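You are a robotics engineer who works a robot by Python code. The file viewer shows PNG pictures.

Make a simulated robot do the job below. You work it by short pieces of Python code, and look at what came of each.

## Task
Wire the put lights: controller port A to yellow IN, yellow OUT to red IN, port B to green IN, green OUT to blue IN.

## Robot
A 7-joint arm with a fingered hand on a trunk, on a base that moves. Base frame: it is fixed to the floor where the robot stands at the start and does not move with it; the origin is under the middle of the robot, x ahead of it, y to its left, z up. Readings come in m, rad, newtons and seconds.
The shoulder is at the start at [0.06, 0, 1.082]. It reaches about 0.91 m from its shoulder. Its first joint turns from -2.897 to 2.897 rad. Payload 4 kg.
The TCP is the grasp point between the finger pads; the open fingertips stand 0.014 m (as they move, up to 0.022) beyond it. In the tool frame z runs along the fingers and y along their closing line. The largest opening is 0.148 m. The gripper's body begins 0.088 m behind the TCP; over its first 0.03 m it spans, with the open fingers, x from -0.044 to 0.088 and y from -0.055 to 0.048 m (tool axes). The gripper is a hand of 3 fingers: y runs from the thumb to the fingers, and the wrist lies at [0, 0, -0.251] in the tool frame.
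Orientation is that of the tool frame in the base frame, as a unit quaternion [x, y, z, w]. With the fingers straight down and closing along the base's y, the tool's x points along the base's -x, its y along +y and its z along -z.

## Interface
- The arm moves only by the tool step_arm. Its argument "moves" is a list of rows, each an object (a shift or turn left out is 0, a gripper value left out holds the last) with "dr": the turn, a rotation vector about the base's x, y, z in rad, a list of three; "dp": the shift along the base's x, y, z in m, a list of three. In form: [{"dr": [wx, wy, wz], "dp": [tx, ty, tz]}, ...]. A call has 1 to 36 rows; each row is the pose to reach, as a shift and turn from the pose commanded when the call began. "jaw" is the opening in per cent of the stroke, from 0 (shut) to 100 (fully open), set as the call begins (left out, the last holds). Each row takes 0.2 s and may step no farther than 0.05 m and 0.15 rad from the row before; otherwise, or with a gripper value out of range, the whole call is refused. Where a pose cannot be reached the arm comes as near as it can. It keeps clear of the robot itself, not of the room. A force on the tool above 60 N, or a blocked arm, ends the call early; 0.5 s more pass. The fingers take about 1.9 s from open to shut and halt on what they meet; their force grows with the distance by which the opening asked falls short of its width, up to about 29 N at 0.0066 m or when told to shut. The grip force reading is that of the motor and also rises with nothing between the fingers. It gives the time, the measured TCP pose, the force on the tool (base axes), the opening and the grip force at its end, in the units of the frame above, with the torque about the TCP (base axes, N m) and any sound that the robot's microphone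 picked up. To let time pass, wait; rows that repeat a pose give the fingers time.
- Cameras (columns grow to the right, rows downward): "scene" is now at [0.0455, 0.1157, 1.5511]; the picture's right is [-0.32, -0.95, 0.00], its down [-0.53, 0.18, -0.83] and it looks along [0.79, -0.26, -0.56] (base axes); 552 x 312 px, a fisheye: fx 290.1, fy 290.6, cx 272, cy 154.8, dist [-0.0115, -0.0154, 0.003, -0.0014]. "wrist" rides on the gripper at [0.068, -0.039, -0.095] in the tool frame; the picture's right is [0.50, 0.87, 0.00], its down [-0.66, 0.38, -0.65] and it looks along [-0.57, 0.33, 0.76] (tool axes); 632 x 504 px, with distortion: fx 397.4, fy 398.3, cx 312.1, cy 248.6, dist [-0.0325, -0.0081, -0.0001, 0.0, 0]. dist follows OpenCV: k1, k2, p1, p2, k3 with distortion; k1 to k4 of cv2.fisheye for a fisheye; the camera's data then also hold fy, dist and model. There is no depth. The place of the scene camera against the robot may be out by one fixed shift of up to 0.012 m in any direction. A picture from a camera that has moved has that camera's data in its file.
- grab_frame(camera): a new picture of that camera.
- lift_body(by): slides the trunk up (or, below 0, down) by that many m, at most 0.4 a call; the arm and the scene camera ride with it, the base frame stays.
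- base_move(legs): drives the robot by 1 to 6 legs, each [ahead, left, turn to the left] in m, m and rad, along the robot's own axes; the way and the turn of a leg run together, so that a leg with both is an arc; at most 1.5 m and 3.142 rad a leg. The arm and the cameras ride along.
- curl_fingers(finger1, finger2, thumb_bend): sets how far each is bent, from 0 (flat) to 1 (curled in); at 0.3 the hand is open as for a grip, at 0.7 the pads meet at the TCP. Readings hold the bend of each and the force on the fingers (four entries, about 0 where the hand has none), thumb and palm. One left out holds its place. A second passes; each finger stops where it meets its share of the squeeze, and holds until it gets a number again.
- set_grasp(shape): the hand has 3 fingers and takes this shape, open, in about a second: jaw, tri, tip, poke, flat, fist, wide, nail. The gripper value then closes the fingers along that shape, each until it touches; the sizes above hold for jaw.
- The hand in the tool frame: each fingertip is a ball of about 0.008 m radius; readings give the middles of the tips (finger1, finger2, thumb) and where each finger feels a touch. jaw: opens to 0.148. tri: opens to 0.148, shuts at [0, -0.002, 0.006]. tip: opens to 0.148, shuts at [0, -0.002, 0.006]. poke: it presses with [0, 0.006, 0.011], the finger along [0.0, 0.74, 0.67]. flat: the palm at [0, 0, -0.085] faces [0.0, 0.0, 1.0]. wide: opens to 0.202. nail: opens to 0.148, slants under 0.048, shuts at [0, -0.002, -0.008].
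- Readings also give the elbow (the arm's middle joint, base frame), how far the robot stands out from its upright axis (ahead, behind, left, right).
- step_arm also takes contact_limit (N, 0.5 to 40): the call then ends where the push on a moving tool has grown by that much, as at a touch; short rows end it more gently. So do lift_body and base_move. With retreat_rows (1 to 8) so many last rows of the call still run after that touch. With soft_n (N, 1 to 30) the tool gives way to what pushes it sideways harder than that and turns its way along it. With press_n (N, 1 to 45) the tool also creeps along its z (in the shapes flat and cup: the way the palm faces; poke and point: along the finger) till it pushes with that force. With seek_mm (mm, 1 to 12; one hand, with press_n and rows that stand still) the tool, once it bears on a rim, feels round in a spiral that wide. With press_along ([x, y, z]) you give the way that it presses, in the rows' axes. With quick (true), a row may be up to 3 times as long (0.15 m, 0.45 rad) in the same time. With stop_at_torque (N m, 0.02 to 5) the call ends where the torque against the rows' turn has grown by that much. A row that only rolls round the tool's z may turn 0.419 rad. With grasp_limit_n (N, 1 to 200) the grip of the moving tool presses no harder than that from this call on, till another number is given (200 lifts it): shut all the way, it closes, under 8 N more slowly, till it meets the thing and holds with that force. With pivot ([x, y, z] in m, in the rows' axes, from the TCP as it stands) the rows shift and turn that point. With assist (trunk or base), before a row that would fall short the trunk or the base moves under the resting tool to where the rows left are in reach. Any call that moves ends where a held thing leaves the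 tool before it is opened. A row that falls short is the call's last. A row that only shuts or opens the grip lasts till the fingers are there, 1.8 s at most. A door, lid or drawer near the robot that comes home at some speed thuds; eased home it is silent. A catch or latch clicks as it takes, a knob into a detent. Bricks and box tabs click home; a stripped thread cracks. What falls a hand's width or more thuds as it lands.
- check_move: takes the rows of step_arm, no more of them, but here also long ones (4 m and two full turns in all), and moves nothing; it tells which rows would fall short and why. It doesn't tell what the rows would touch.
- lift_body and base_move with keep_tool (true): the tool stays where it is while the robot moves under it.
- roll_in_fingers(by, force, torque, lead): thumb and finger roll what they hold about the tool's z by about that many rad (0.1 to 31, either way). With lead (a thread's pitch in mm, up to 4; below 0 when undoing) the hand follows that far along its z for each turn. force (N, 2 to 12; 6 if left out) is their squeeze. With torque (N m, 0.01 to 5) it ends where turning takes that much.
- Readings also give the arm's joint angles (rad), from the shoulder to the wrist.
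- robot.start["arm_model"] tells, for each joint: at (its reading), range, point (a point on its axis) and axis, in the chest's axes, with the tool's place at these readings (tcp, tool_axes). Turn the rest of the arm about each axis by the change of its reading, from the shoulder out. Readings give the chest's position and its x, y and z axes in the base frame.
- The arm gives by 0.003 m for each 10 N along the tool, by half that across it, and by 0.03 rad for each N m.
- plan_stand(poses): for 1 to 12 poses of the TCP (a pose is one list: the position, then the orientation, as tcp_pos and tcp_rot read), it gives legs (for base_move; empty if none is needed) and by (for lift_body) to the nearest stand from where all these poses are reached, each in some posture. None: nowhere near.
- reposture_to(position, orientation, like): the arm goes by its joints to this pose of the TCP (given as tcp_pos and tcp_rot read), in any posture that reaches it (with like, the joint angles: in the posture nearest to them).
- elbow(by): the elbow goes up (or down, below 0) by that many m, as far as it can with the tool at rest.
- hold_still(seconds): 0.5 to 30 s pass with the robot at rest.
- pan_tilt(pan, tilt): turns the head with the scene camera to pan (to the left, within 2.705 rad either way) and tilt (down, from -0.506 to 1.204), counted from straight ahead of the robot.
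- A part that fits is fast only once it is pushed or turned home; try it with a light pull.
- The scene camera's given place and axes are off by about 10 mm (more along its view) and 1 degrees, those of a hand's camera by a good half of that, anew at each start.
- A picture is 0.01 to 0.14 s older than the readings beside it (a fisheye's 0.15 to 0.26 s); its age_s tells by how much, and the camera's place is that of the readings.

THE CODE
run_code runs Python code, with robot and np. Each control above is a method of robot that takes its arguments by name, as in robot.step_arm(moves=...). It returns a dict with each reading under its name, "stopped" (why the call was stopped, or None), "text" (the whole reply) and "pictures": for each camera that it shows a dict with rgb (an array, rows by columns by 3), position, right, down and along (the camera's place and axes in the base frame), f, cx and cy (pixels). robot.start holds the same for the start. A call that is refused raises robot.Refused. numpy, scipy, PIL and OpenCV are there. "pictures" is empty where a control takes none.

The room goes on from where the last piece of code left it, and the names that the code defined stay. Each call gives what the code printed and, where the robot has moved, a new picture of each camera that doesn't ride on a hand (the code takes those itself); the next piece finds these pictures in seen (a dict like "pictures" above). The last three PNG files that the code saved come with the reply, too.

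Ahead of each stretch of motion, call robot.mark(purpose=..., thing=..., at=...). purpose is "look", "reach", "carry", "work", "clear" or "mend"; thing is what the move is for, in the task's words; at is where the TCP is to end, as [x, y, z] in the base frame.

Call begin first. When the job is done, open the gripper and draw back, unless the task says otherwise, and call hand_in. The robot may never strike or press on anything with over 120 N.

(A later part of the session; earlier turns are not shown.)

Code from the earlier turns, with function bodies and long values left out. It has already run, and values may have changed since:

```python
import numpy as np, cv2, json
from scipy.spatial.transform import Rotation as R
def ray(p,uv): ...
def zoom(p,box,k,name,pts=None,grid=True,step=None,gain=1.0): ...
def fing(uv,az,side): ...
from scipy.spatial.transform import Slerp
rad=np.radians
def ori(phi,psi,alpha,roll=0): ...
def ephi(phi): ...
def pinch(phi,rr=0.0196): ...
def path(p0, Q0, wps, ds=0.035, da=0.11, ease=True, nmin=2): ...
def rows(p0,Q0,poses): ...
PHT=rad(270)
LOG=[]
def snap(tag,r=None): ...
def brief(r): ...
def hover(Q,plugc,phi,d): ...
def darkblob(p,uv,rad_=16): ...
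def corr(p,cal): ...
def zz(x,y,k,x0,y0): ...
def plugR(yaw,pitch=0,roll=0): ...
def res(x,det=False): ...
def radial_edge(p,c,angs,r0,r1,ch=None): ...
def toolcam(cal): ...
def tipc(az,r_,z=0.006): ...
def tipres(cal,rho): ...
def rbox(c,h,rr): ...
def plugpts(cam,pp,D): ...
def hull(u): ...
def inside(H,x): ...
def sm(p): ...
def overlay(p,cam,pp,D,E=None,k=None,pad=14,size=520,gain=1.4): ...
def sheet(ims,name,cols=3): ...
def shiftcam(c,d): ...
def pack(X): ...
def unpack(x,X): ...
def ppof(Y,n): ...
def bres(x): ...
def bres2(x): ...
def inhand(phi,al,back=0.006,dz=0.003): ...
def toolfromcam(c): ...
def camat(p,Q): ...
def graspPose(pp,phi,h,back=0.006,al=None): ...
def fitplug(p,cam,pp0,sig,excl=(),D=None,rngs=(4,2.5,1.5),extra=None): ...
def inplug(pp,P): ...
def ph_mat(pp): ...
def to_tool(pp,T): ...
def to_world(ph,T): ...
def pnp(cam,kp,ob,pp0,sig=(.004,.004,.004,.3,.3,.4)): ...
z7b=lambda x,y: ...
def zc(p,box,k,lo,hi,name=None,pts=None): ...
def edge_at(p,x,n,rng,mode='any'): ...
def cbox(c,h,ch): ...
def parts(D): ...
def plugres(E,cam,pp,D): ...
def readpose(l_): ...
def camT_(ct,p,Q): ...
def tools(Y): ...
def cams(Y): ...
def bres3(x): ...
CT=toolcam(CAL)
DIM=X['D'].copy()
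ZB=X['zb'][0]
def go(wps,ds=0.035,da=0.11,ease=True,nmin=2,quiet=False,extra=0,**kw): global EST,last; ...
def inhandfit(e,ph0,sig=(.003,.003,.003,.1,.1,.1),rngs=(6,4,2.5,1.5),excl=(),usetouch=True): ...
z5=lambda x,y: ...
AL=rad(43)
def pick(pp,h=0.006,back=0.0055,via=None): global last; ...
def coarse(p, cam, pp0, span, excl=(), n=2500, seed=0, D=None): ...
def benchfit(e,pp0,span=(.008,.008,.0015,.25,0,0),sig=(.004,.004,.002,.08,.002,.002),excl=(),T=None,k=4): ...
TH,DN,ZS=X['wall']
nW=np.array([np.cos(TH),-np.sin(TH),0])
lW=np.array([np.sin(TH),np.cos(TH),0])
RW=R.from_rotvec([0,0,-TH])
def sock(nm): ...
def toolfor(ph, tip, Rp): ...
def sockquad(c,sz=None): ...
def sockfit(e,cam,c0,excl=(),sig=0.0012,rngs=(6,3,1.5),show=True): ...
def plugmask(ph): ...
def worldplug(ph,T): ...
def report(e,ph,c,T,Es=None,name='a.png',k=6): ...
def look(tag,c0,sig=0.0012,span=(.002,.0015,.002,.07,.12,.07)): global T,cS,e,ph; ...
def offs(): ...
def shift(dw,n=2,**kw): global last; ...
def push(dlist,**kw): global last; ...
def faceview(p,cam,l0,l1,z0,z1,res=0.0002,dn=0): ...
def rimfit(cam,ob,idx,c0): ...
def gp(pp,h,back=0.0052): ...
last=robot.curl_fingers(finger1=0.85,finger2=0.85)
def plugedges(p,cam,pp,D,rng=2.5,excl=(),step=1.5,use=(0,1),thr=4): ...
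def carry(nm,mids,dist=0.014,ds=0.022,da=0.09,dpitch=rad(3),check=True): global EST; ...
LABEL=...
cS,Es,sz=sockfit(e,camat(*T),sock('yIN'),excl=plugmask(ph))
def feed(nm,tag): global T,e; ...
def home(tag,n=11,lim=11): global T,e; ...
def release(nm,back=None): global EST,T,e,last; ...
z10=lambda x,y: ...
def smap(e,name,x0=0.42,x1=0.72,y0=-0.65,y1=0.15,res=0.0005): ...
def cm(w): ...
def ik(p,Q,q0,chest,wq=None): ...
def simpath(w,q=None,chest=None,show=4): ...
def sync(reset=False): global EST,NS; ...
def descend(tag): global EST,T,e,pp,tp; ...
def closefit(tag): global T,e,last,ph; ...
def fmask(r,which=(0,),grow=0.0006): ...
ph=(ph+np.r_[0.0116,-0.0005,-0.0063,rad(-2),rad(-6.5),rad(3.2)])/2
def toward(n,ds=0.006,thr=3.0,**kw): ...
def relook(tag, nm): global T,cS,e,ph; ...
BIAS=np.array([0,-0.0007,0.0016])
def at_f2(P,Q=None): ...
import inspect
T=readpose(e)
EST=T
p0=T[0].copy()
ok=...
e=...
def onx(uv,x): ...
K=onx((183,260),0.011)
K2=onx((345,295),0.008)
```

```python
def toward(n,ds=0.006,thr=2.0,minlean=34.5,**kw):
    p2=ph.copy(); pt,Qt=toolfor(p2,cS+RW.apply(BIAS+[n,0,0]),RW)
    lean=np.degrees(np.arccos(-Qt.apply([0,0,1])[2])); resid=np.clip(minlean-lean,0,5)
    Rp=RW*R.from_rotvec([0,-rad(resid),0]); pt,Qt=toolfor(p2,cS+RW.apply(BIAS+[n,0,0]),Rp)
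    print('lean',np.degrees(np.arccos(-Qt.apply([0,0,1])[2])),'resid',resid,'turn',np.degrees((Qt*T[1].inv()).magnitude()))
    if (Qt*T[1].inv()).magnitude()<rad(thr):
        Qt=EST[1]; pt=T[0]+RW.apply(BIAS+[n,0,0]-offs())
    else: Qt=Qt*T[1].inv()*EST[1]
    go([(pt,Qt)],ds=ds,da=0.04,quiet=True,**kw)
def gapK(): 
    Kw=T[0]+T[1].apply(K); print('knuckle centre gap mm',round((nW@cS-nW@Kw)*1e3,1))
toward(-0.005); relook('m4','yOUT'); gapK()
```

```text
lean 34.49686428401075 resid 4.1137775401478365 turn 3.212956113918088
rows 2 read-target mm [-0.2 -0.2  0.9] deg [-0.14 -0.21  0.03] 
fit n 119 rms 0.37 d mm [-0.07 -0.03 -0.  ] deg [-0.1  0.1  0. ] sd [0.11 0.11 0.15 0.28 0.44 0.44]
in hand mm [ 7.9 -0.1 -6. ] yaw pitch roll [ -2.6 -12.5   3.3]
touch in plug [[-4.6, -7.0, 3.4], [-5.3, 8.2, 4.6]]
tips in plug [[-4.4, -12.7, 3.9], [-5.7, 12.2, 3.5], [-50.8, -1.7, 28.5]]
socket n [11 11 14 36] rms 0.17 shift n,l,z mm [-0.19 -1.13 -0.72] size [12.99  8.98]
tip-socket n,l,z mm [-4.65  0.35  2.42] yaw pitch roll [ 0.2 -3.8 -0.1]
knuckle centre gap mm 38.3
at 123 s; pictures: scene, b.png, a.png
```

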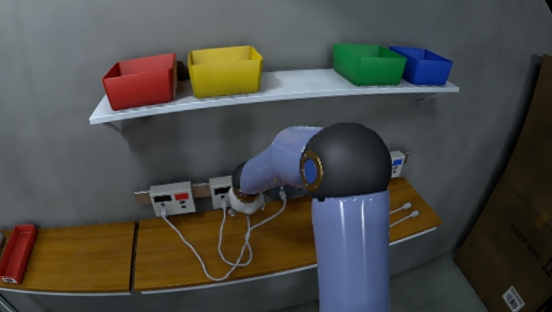

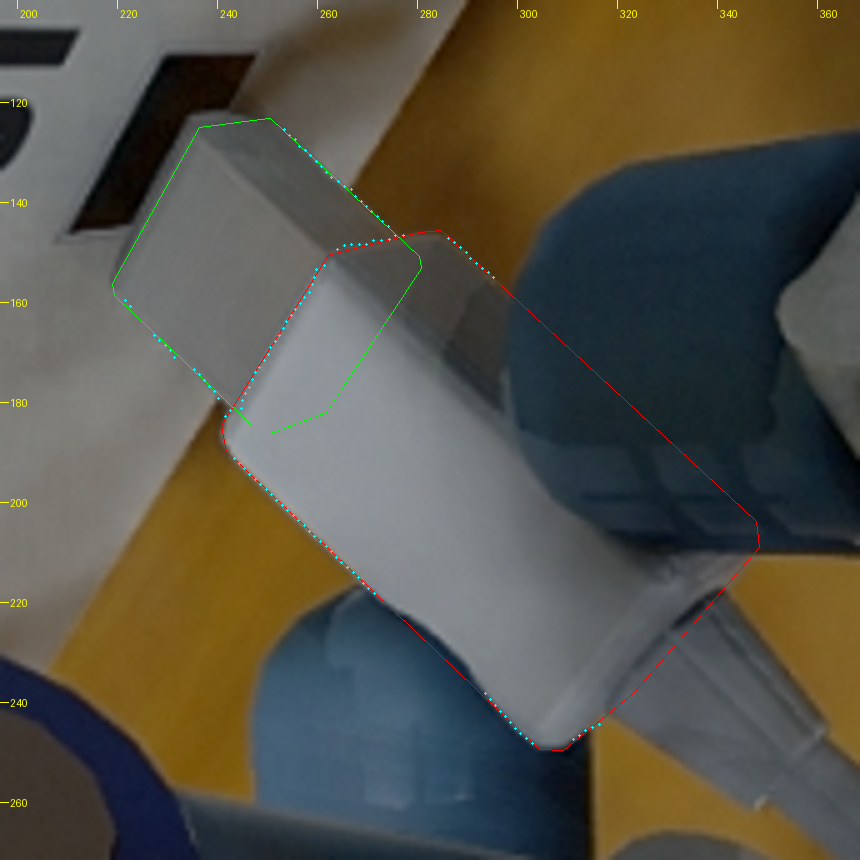

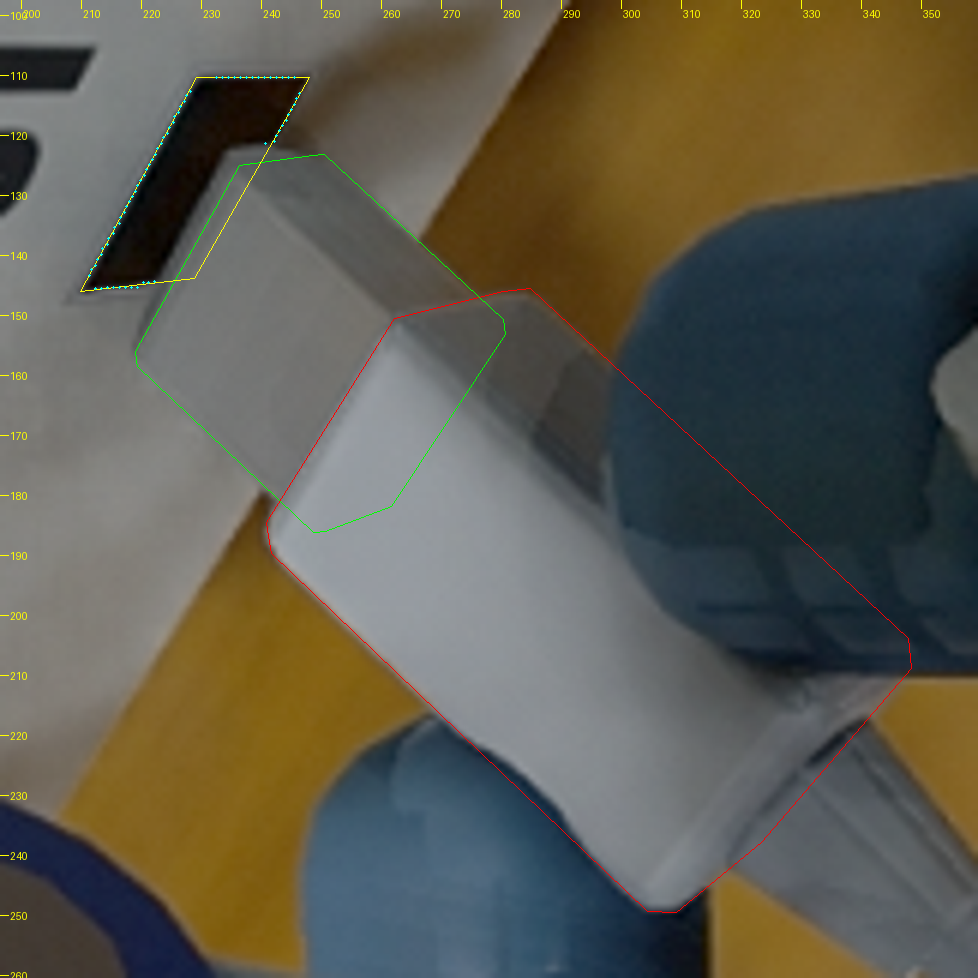

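```python
feed('yOUT','f4'); gapK()
```

```text
correct [ 4.6455 -1.0489 -0.8174]
F n,l,z [-3.7 -0.8 -0.1] tq [ 0.    0.   -0.04] fing [12.0, 11.8] None {}
advance [ 6.6994 -0.4479 -0.1161] gap was 2.6454547597308213 offset [ 2.0526 -0.083   2.2931]
knuckle centre gap mm 31.6
at 125 s; pictures: scene, a.png
```

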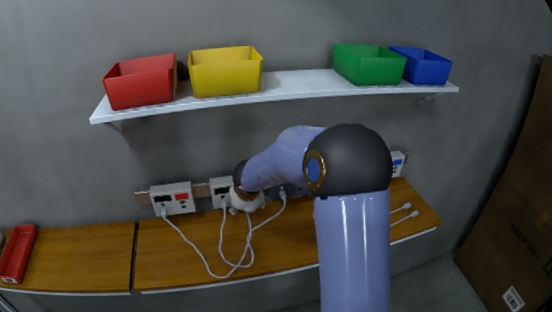

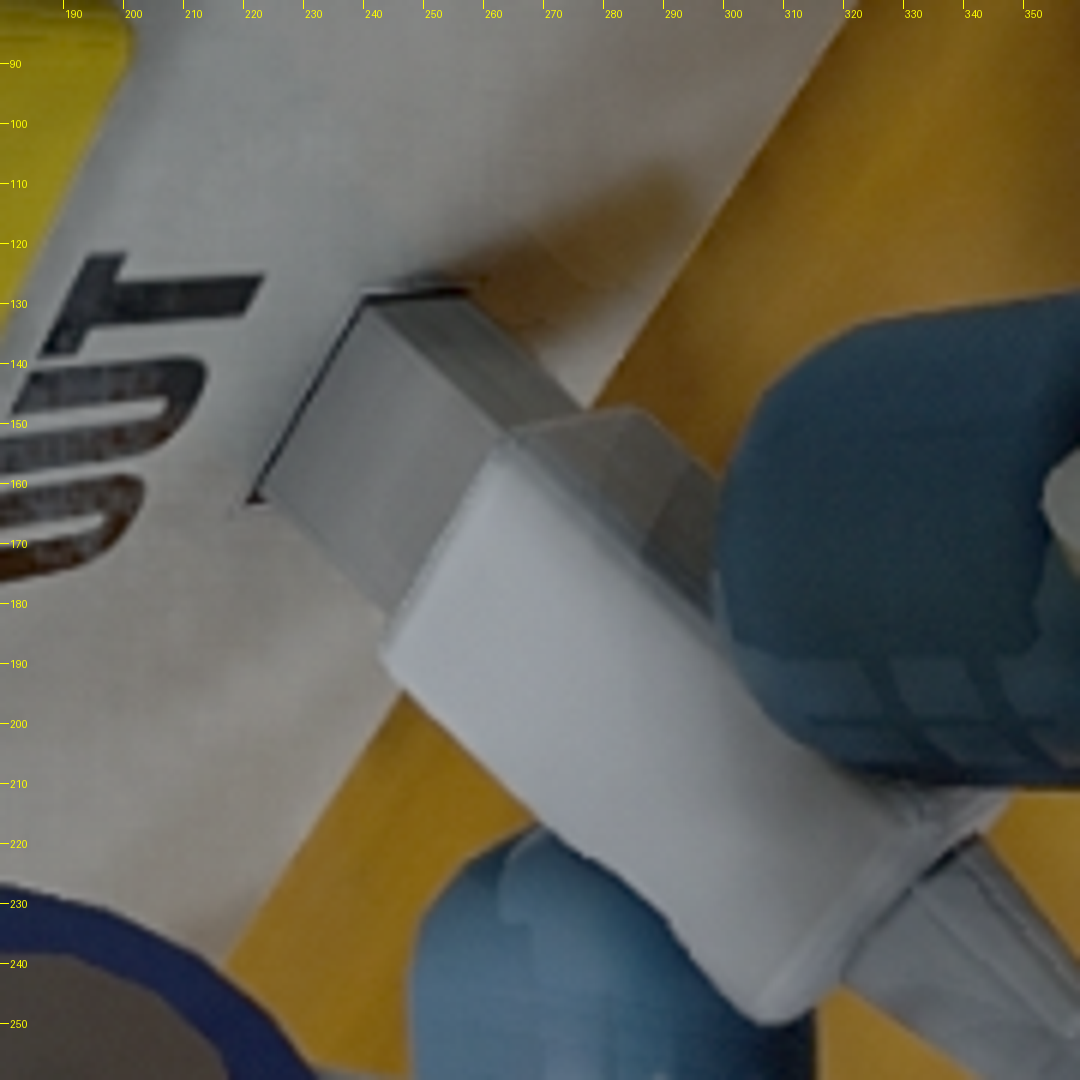

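```python
from PIL import Image
ims=[]
for tg in ['inA1','inA2','inYin1','inRin1','f4']:
    l=[x for x in LOG if x['tag']==tg][-1]; print(tg,np.round(RW.inv().apply(l['r']['wrist_force']),1),l['r']['finger forces'][:2])
    a=l['w']['rgb'][110:210,205:305].astype(float); a=np.clip(a*1.5,0,255).astype(np.uint8); ims.append(cv2.resize(a,None,fx=5,fy=5,interpolation=cv2.INTER_CUBIC))
ims.append(np.zeros_like(ims[0]))
Image.fromarray(np.vstack([np.hstack(ims[:3]),np.hstack(ims[3:])])).save('a.png')
```

```text
inA1 [-1.2  0.  -0.3] [7.6, 7.6]
inA2 [-0.7 -0.  -0.6] [7.7, 7.7]
inYin1 [-3.4 -0.1  0.4] [11.7, 11.9]
inRin1 [-3.2  0.1  0.3] [11.1, 11.2]
f4 [-3.7 -0.8 -0.1] [12.0, 11.8]
at 125 s; pictures: a.png
```

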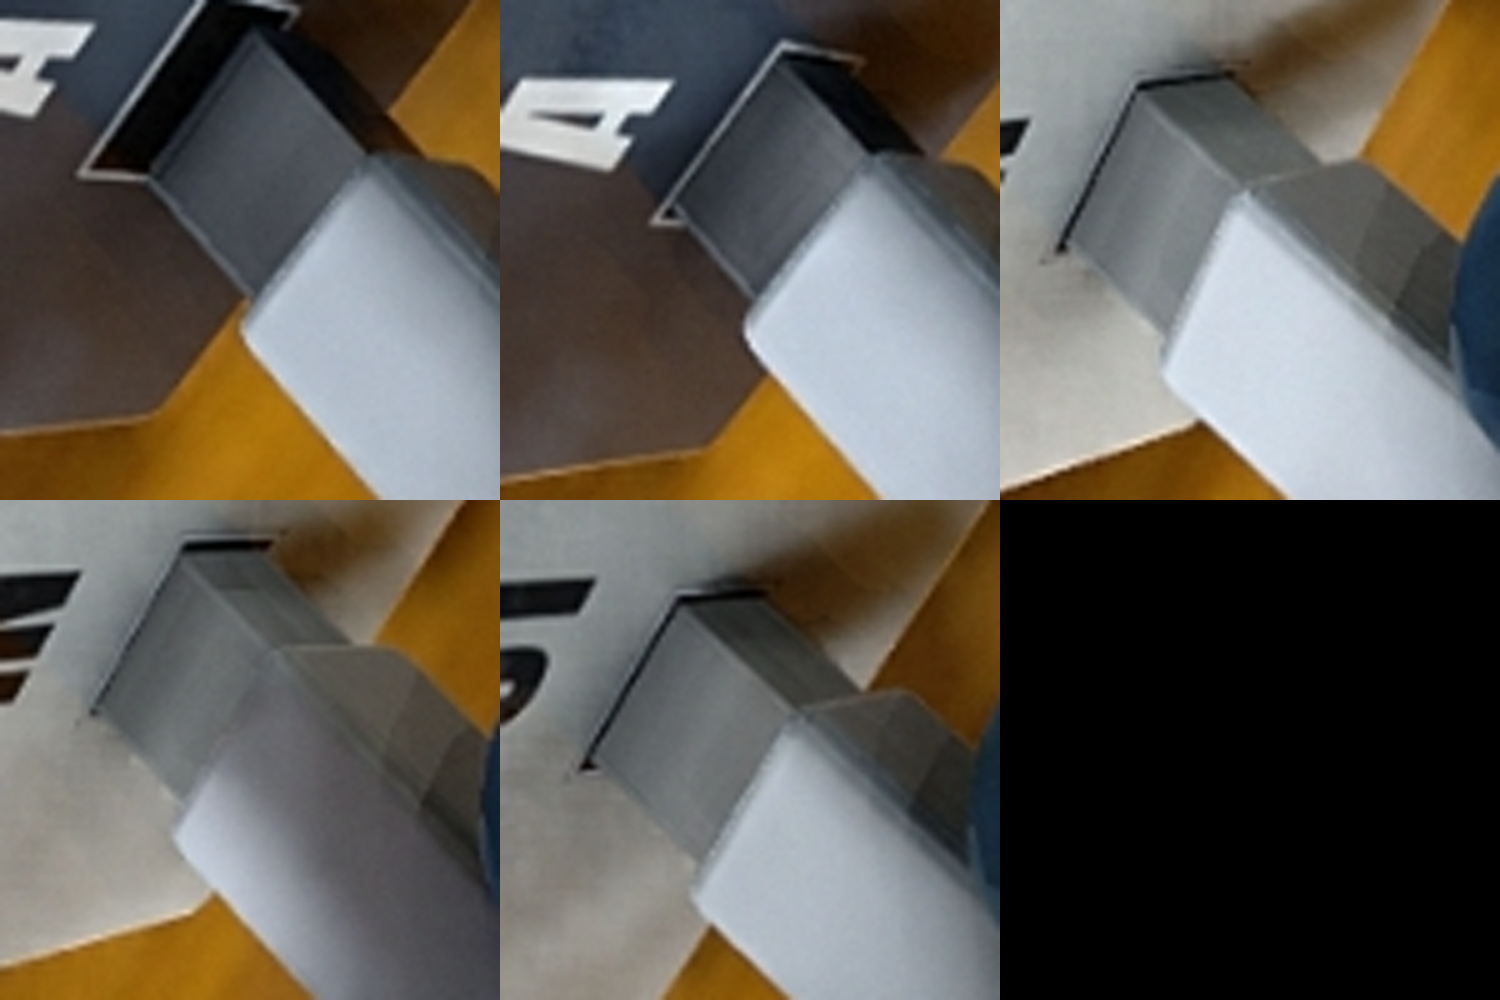

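```python
home('h4',n=11,lim=17); gapK(); zoom(e['w'],(0,0,632,504),2,'b.png',step=50,gain=1.3)
```

```text
F n,l,z [-7.9  0.4 -0.3] tq [0.02 0.05 0.04] fing [10.3, 11.4] None {'heard': 'snap'}
[ 0.6775 -0.0049  0.9496] [10.3, 11.4, 0.1, 0.0, 0.1, 0.1]
knuckle centre gap mm 15.9
at 127 s; pictures: scene, a.png, b.png
```

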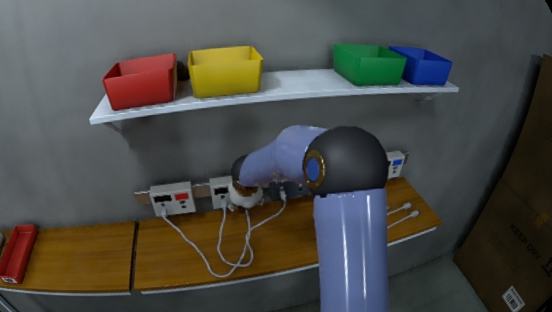

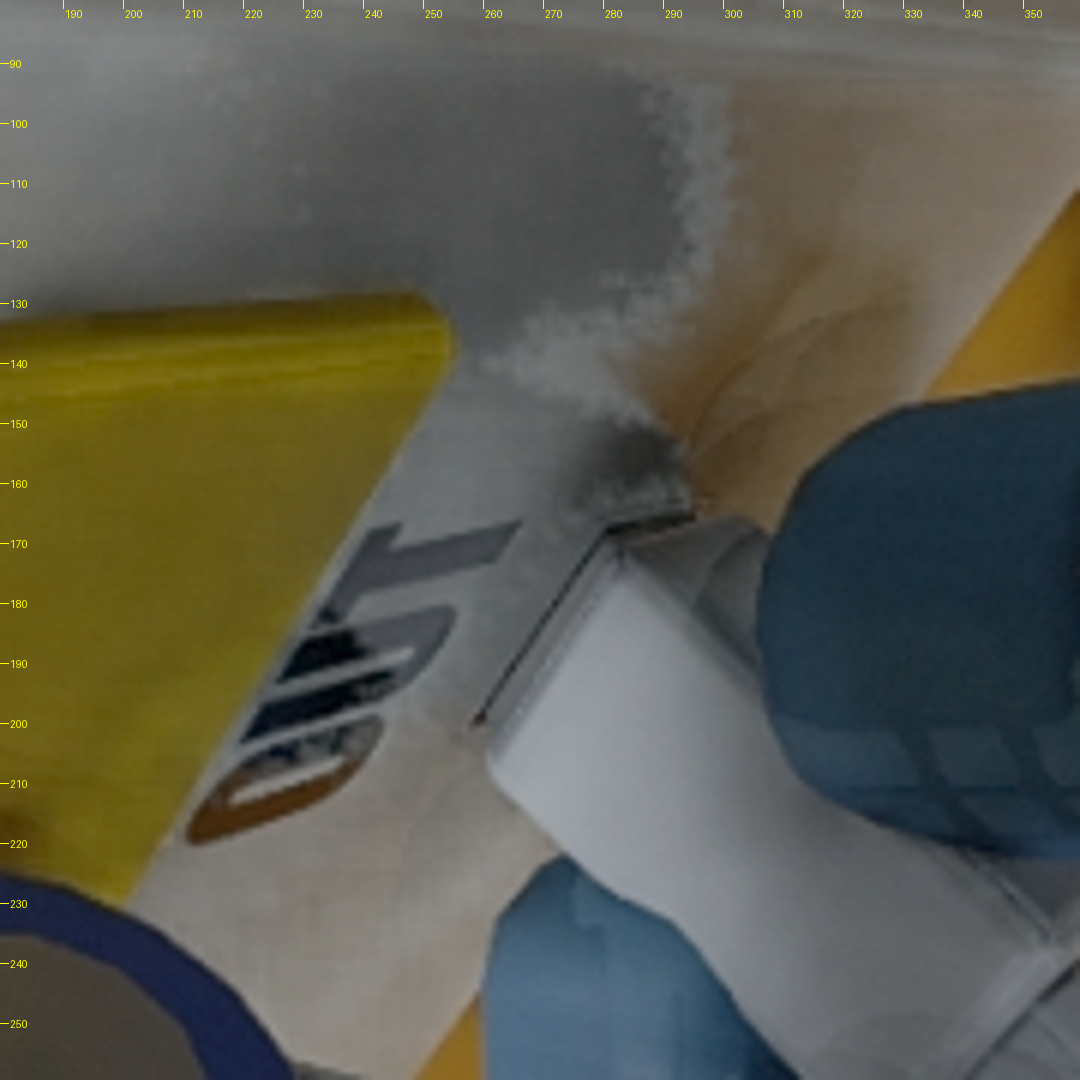

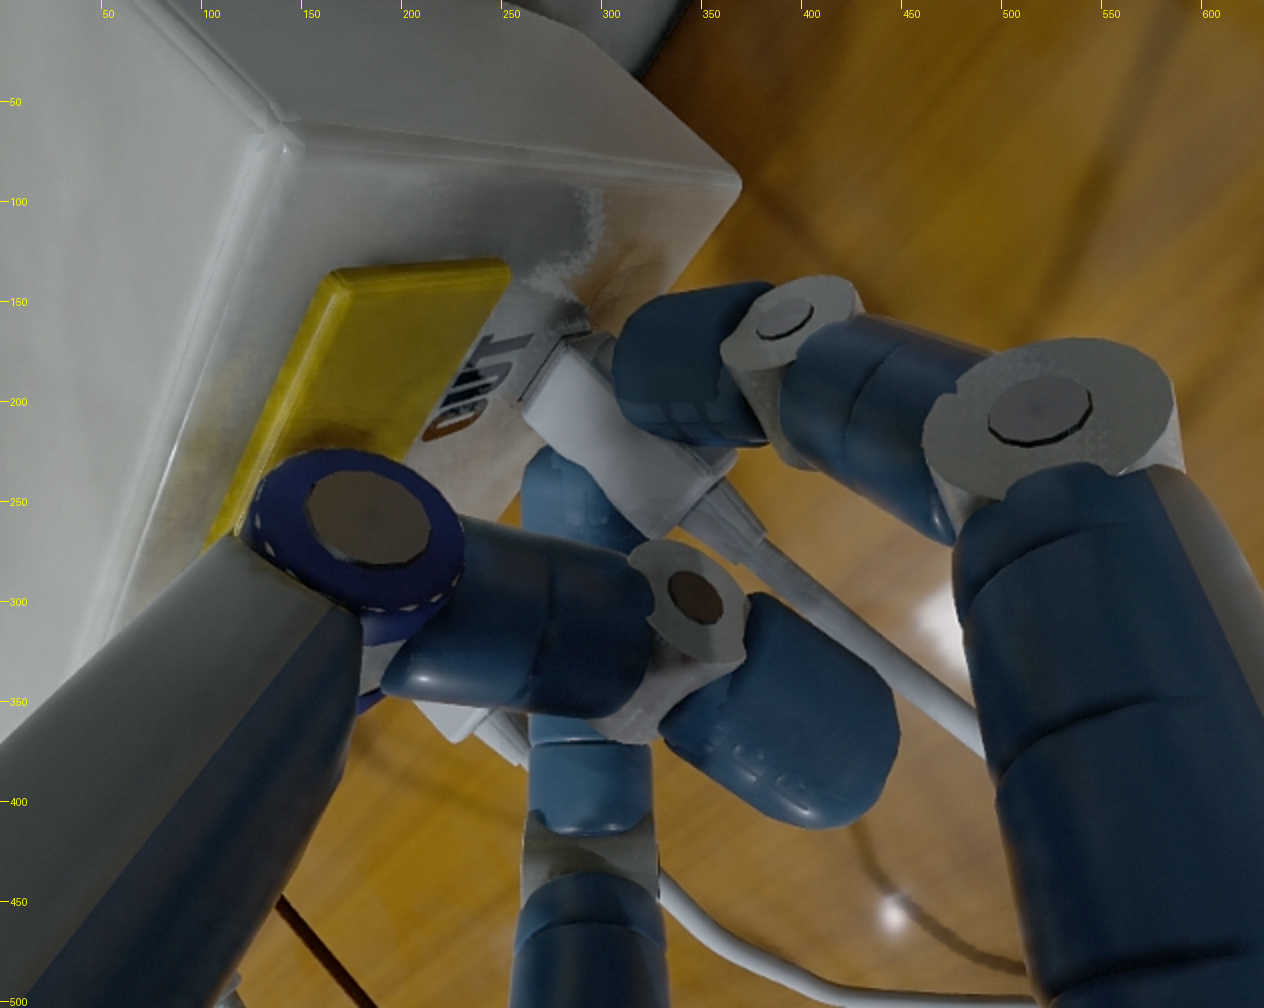

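```python
ims=[]
for tg in ['inA4','inYin2','inYin3','inRin2','h4']:
    l=[x for x in LOG if x['tag']==tg][-1]; print(tg,np.round(RW.inv().apply(l['r']['wrist_force']),1),l['r']['finger forces'][:2],l['r'].get('heard'))
    a=l['w']['rgb'][140:240,235:335].astype(float); a=np.clip(a*1.5,0,255).astype(np.uint8); ims.append(cv2.resize(a,None,fx=5,fy=5,interpolation=cv2.INTER_CUBIC))
ims.append(np.zeros_like(ims[0]))
Image.fromarray(np.vstack([np.hstack(ims[:3]),np.hstack(ims[3:])])).save('a.png')
```

```text
inA4 [-10.7   1.   -0.2] [8.0, 8.9] snap
inYin2 [-5.5 -1.2  0.7] [11.1, 11.3] None
inYin3 [-18.1  -1.2   4.1] [13.9, 13.9] snap
inRin2 [-14.5  -0.7   0.5] [12.9, 11.9] snap
h4 [-7.9  0.4 -0.3] [10.3, 11.4] snap
at 127 s; pictures: a.png
```

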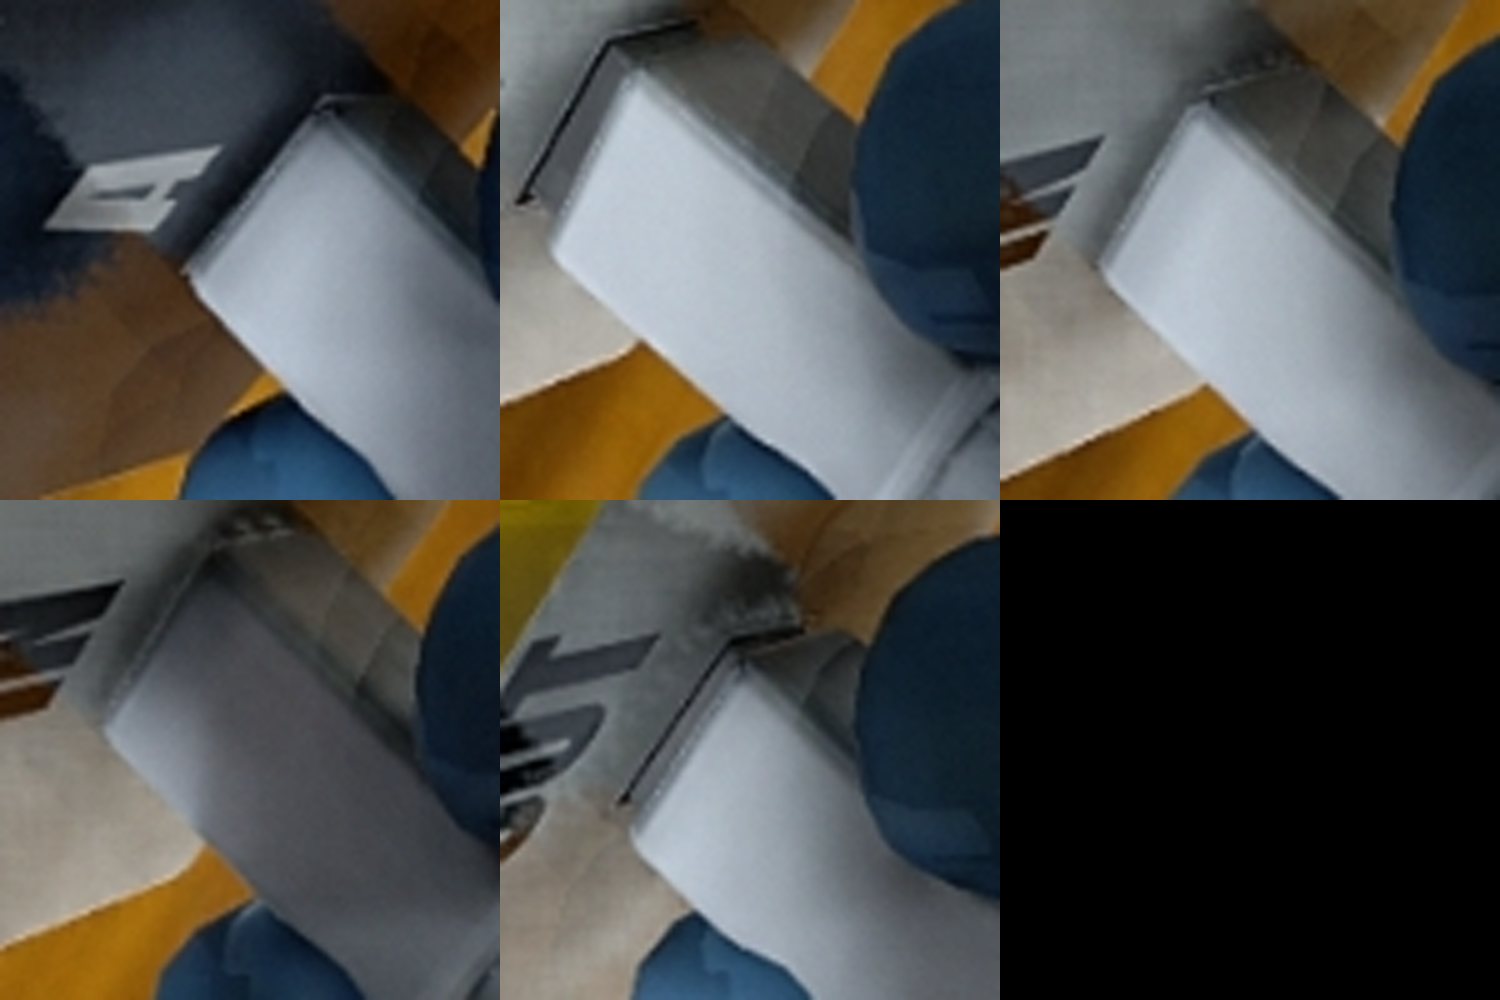

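```python
tc=np.array(last['touch'][:2]).mean(0); piv=T[1].apply(tc); print(tc,piv)
mv=[{'dp':[float(v) for v in nW*d*1e-3],'dr':[float(v) for v in -lW*rad(a)]} for d,a in [(0.6,2),(1.4,4),(2.6,5.5),(4.0,6.5),(5.4,7)]]
last=robot.step_arm(moves=mv,pivot=[float(v) for v in piv],contact_limit=9)
print(np.round(RW.inv().apply(last['wrist_force']),1),last['finger forces'],last['stopped'],last.get('heard'))
e=snap('h4b'); T=readpose(e); gapK(); zoom(e['w'],(180,80,360,260),6,'a.png',gain=1.5); zoom(e['w'],(0,0,632,504),2,'b.png',step=50,gain=1.3)
```

```text
[-0.0003  0.004   0.0042] [-0.001   0.     -0.0058]
[-15.4   0.    0.8] [12.0, 12.7, 0.0, 0.0, 0.0, 0.0] None None
knuckle centre gap mm 18.5
at 129 s; pictures: scene, a.png, b.png
```

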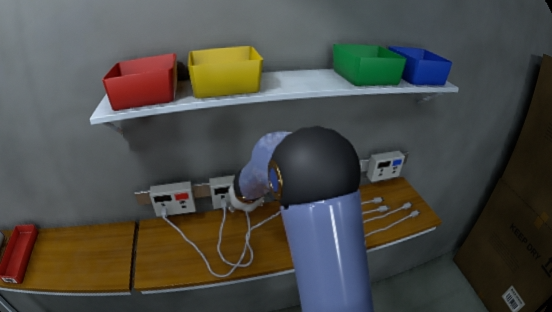

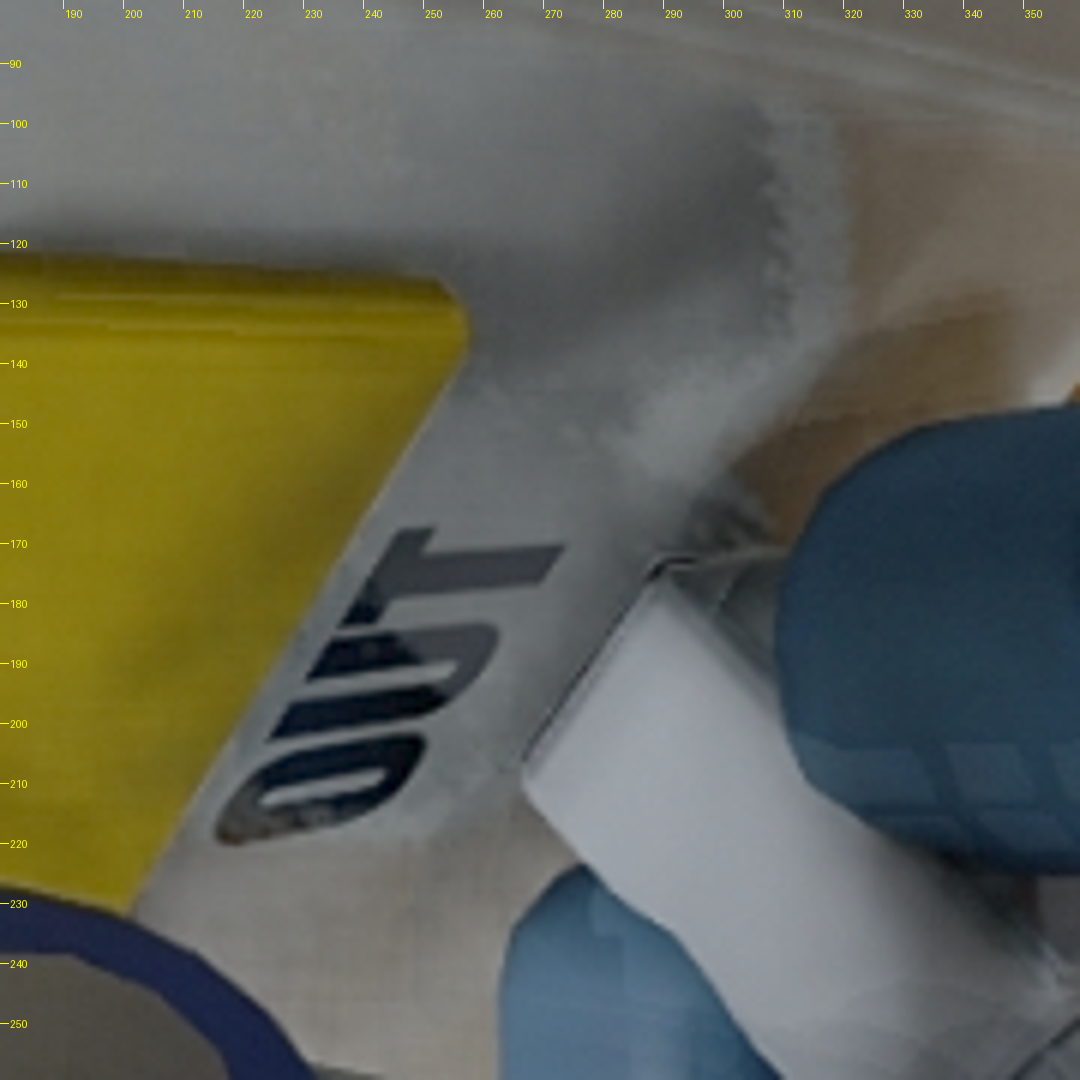

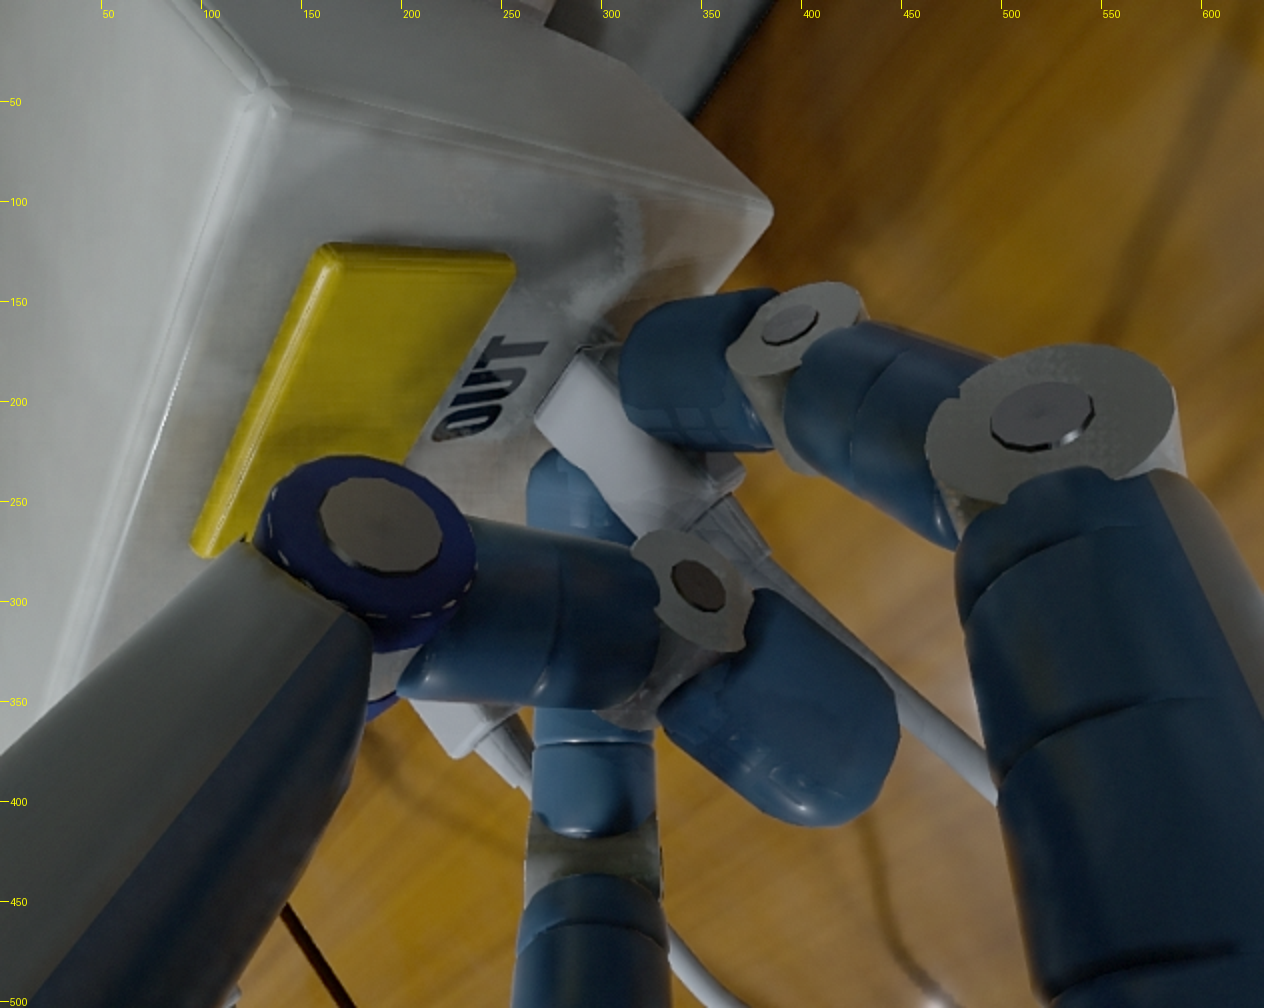

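```python
release('yOUT'); print(T[0],last['joint angles'])
smap(e,'b.png',x0=0.40,x1=0.72,y0=-0.65,y1=0.25,res=0.0007)
```

```text
F n,l,z [-0.7  0.4 -1.1] tq [0.05 0.04 0.01] fing [9.3, 10.6] None {}
[0.1, 0.0, 0.0, 0.1, 0.1, 0.0] [-0.1, -0.4, -0.1]
rows 5 read-target mm [ 0.3 -0.3  0.4] deg [ 0.02 -0.01 -0.  ] 
[ 0.6426 -0.0023  0.9852] [0.035, 0.4, 0.082, 1.962, 2.091, -0.129, 1.037]
at 132 s; pictures: scene, a.png, b.png
```

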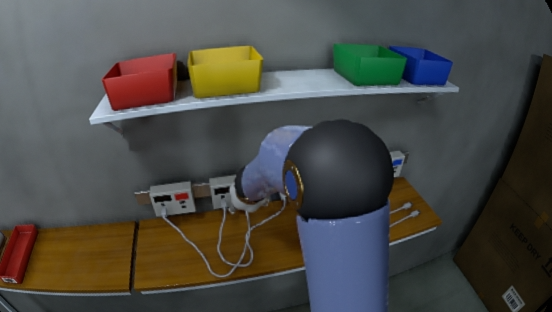

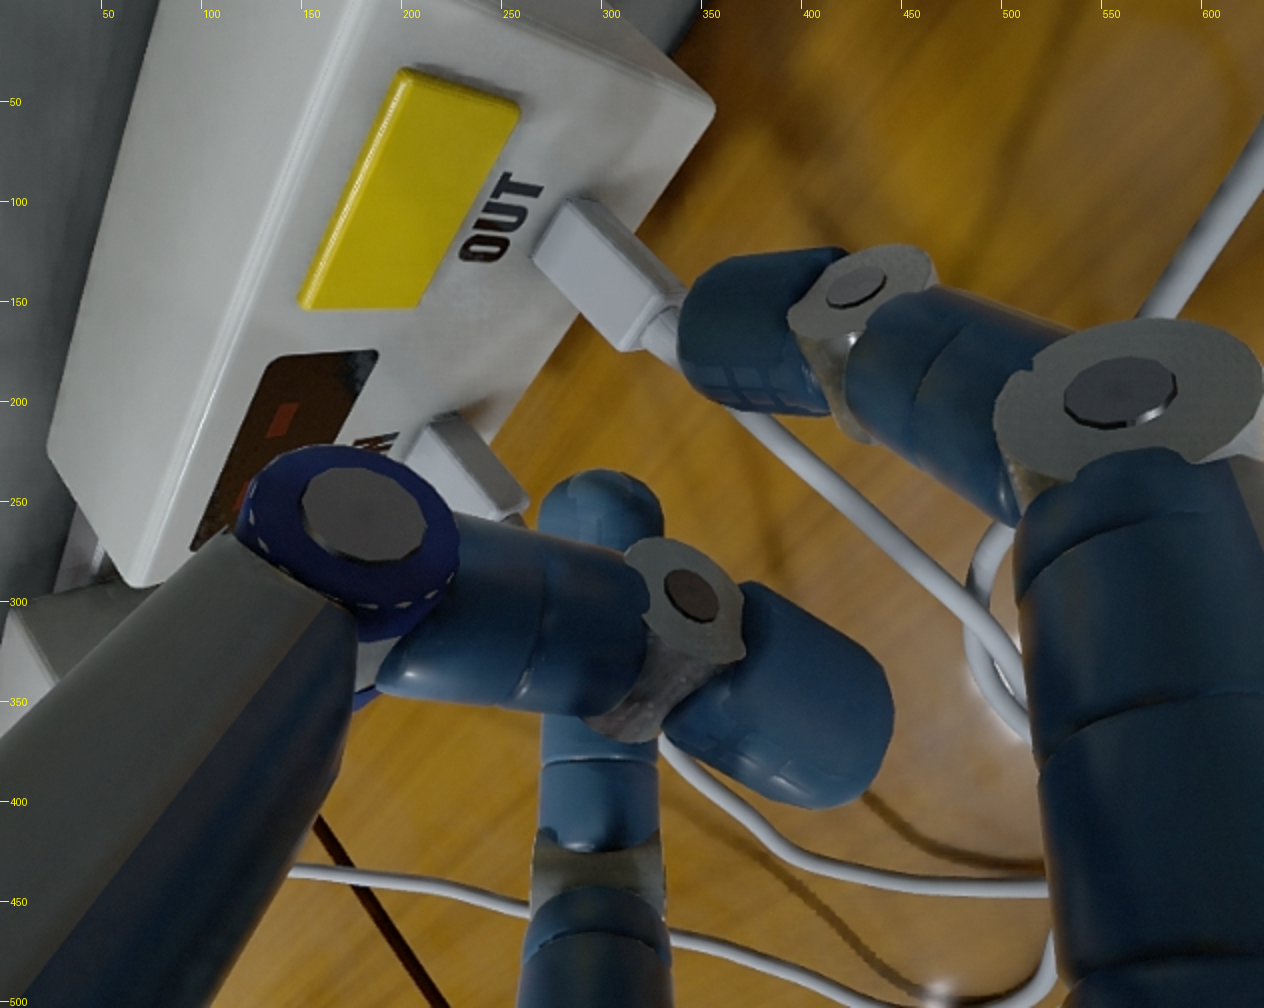

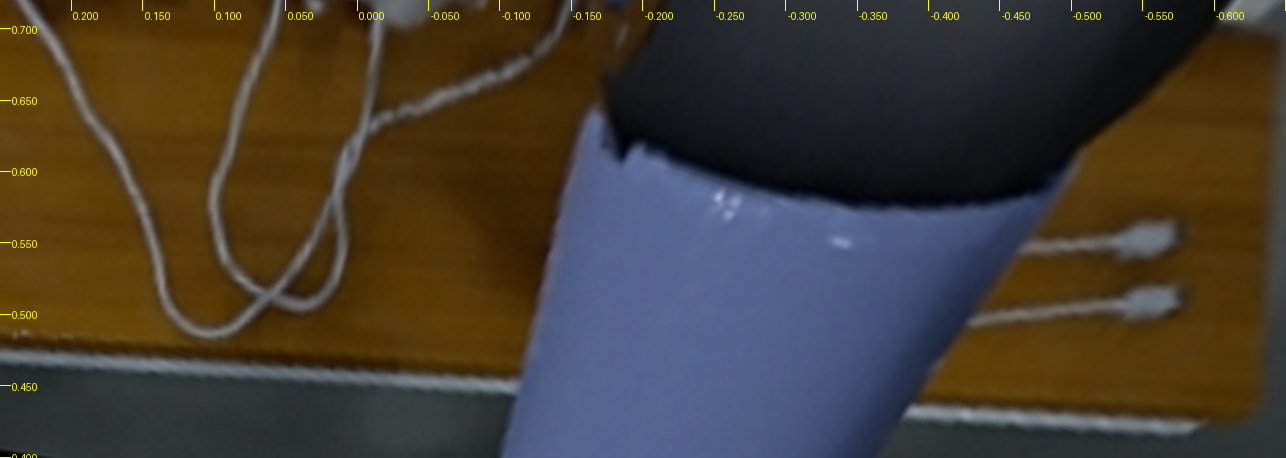

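```python
print(nW,[ (n,np.round(sock(n),4).tolist()) for n in ['A','B','gIN','gOUT','bIN']])
l=[x for x in LOG if x['tag']=='hov4'][-1]
smap(l,'a.png',x0=0.42,x1=0.72,y0=-0.65,y1=-0.15,res=0.0004)
def P6(x,y,h): return np.array([x,y,ZB+DIM[2]/2,rad(h),0,0])
phn=np.array([0.0078,0,-0.006,0,rad(-7),0])
def ins(nm,d): return toolfor(phn,sock(nm)+nW*d,RW)
seq=[]
for pl_,nm in [(P6(0.574,-0.456,-95),'B'),(P6(0.60,-0.462,-92),'gIN'),(P6(0.509,-0.555,-88),'gOUT'),(P6(0.552,-0.553,-90),'bIN')]:
    seq+=[gp(pl_,0.05),gp(pl_,0.003),gp(pl_,0.05),ins(nm,-0.04),ins(nm,0.016),ins(nm,-0.04)]
cm(seq[:12]); cm(seq[12:])
print([ (j['range']) for j in robot.start['arm_model']['joints']] if 'joints' in robot.start['arm_model'] else robot.start['arm_model'])
```

```text
[ 0.9981 -0.062   0.    ] [('A', [0.6844, -0.1237, 0.9421]), ('B', [0.6806, -0.1837, 0.9421]), ('gIN', [0.6732, -0.3035, 0.9421]), ('gOUT', [0.6695, -0.3635, 0.9421]), ('bIN', [0.662, -0.4836, 0.9421])]
every row is in reach
every row is in reach
{'at': [0.38921, -0.21764, -0.5325, 1.70309, -0.10996, 1.6263, -2.48832], 'range': [[-2.86234, 2.86234], [-1.46608, 2.05949], [-2.56563, 2.56563], [0.03491, 2.56563], [-2.86234, 2.86234], [-2.00713, 2.00713], [-3.00197, 3.00197]], 'point': [[0.06, 0.0, -0.1617], [0.06, 0.0, 0.0002], [0.0399, 0.0082, 0.0988], [0.0142, -0.0013, 0.3356], [0.0726, -0.0841, 0.3776], [0.2061, -0.2585, 0.3899], [0.2061, -0.2585, 0.3199]], 'axis': [[0.0, 0.0, -1.0], [0.3794, 0.9252, 0.0], [-0.1998, 0.0819, 0.9764], [0.7855, 0.6091, 0.1096], [0.607, -0.7928, 0.0556], [0.794, 0.6079, 0.0001], [0.0001, 0.0, -1.0]], 'slides': [False, False, False, False, False, False, False], 'tcp': [0.2061, -0.2585, 0.1392], 'tool_axes': [[-1.0, -0.0002, -0.0001], [-0.0002, 1.0, 0.0], [0.0001, 0.0, -1.0]]}
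at 132 s; pictures: scene, a.png
```

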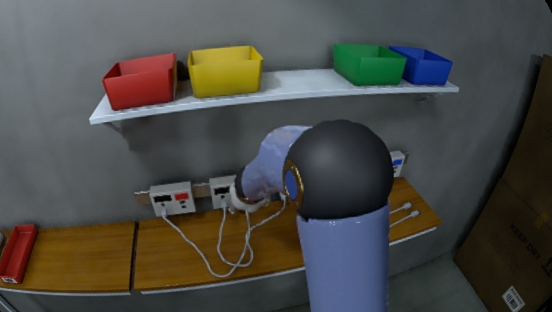

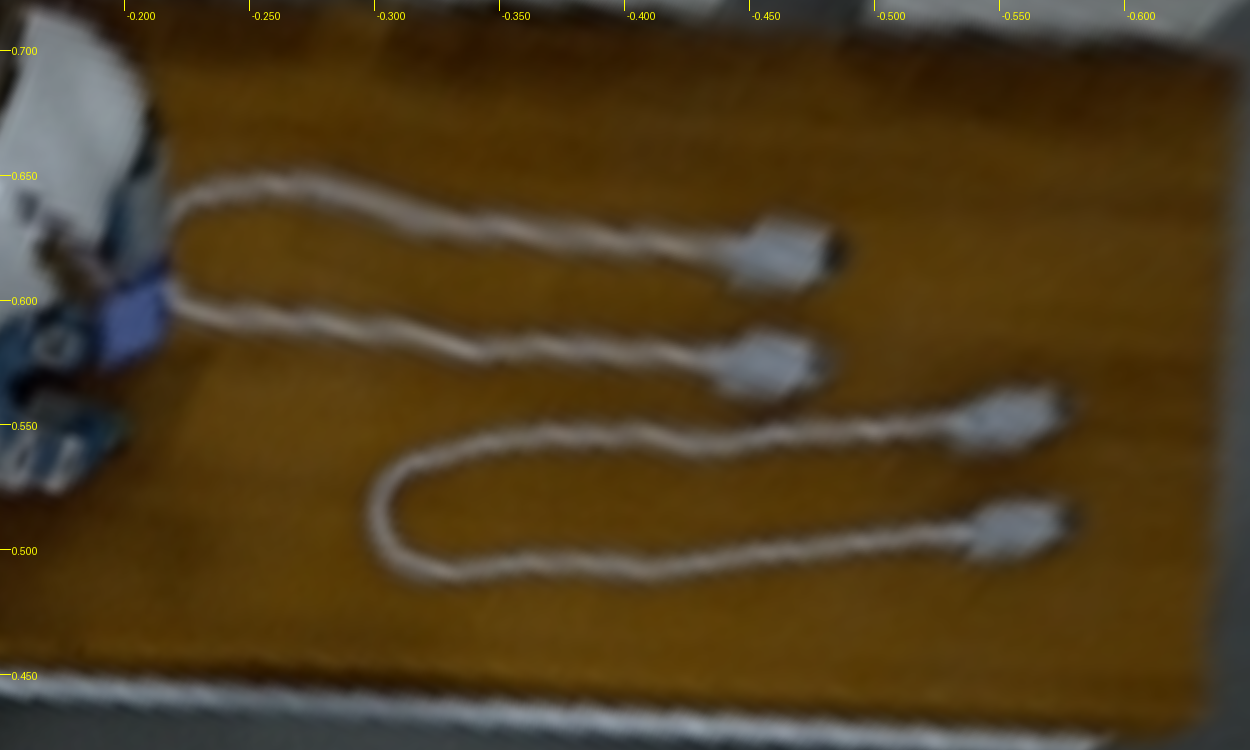

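```python
pp=P6(0.574,-0.456,-94); pc,Qc=gp(pp,0.03)
Qh=Slerp([0,1],R.concatenate([EST[1],Qc])); NS=1
w=[((0.605,-0.07,1.0),Qh(0.15)),((0.578,-0.30,0.975),Qh(0.68)),(pc+[0,0.018,0.018],Qh(0.98)),(pc,Qc)]
t=robot.check_move(moves=rows(*EST,path(*EST,w,ds=0.034,da=0.12)))['text'].split('\n')[0]; print(t)
if 'every row' in t:
    robot.mark(purpose='reach',thing='plug of the cable for controller port B',at=[float(v) for v in gp(pp,0.003)[0]])
    go(w,ds=0.034,da=0.12)
    e=snap('hov5'); T=readpose(e); sync(reset=True)
    zoom(e['w'],(0,0,632,504),2,'a.png',step=50,gain=1.3)
    pp,im=benchfit(e,pp,span=(.01,.01,.0015,.25,0,0)); im.save('b.png')
```

```text
every row is in reach
stopped None
clock 136.3
tcp_pos [0.5737, -0.4502, 0.8981]
tcp_rot [0.034, 0.93, -0.366, -0.01]
wrist_force [0.0, -0.2, 0.5]
wrist_torque [0.02, 0.05, 0.01]
finger_gap 0.0353
finger_force 0.1
bend [0.63, 0.63, 1.0]
finger forces [0.0, 0.0, 0.1, 0.1, 0.1, 0.0]
fingertips [[0.0178, 0.0107, 0.0055], [-0.0185, 0.0103, 0.006], [0.0005, 0.0286, -0.0381]]
joint angles [0.326, 1.028, -0.307, 1.15, 2.512, -0.775, 1.609]
elbow [0.3456, -0.1097, 1.2259]
chest position [0.0001, -0.0005, 1.0816]
* joints allow a turn about the tool's z of [1.571, -4.887]
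rows 19 read-target mm [-0.7 -0.2 -2.3] deg [ 0.02 -0.36 -0.05] 
actual-commanded mm [0. 0. 0.]
coarse score 3.04
fit n 109 rms 0.29 d mm [ 0.12 -0.07 -0.55] deg [0.2 0.  0. ] sd [0.27 0.28 0.49 0.24 0.11 0.11]
plug [ 0.5732 -0.4562  0.8669] [-97.2   0.    0. ]
at 136 s; pictures: scene, a.png, b.png
```

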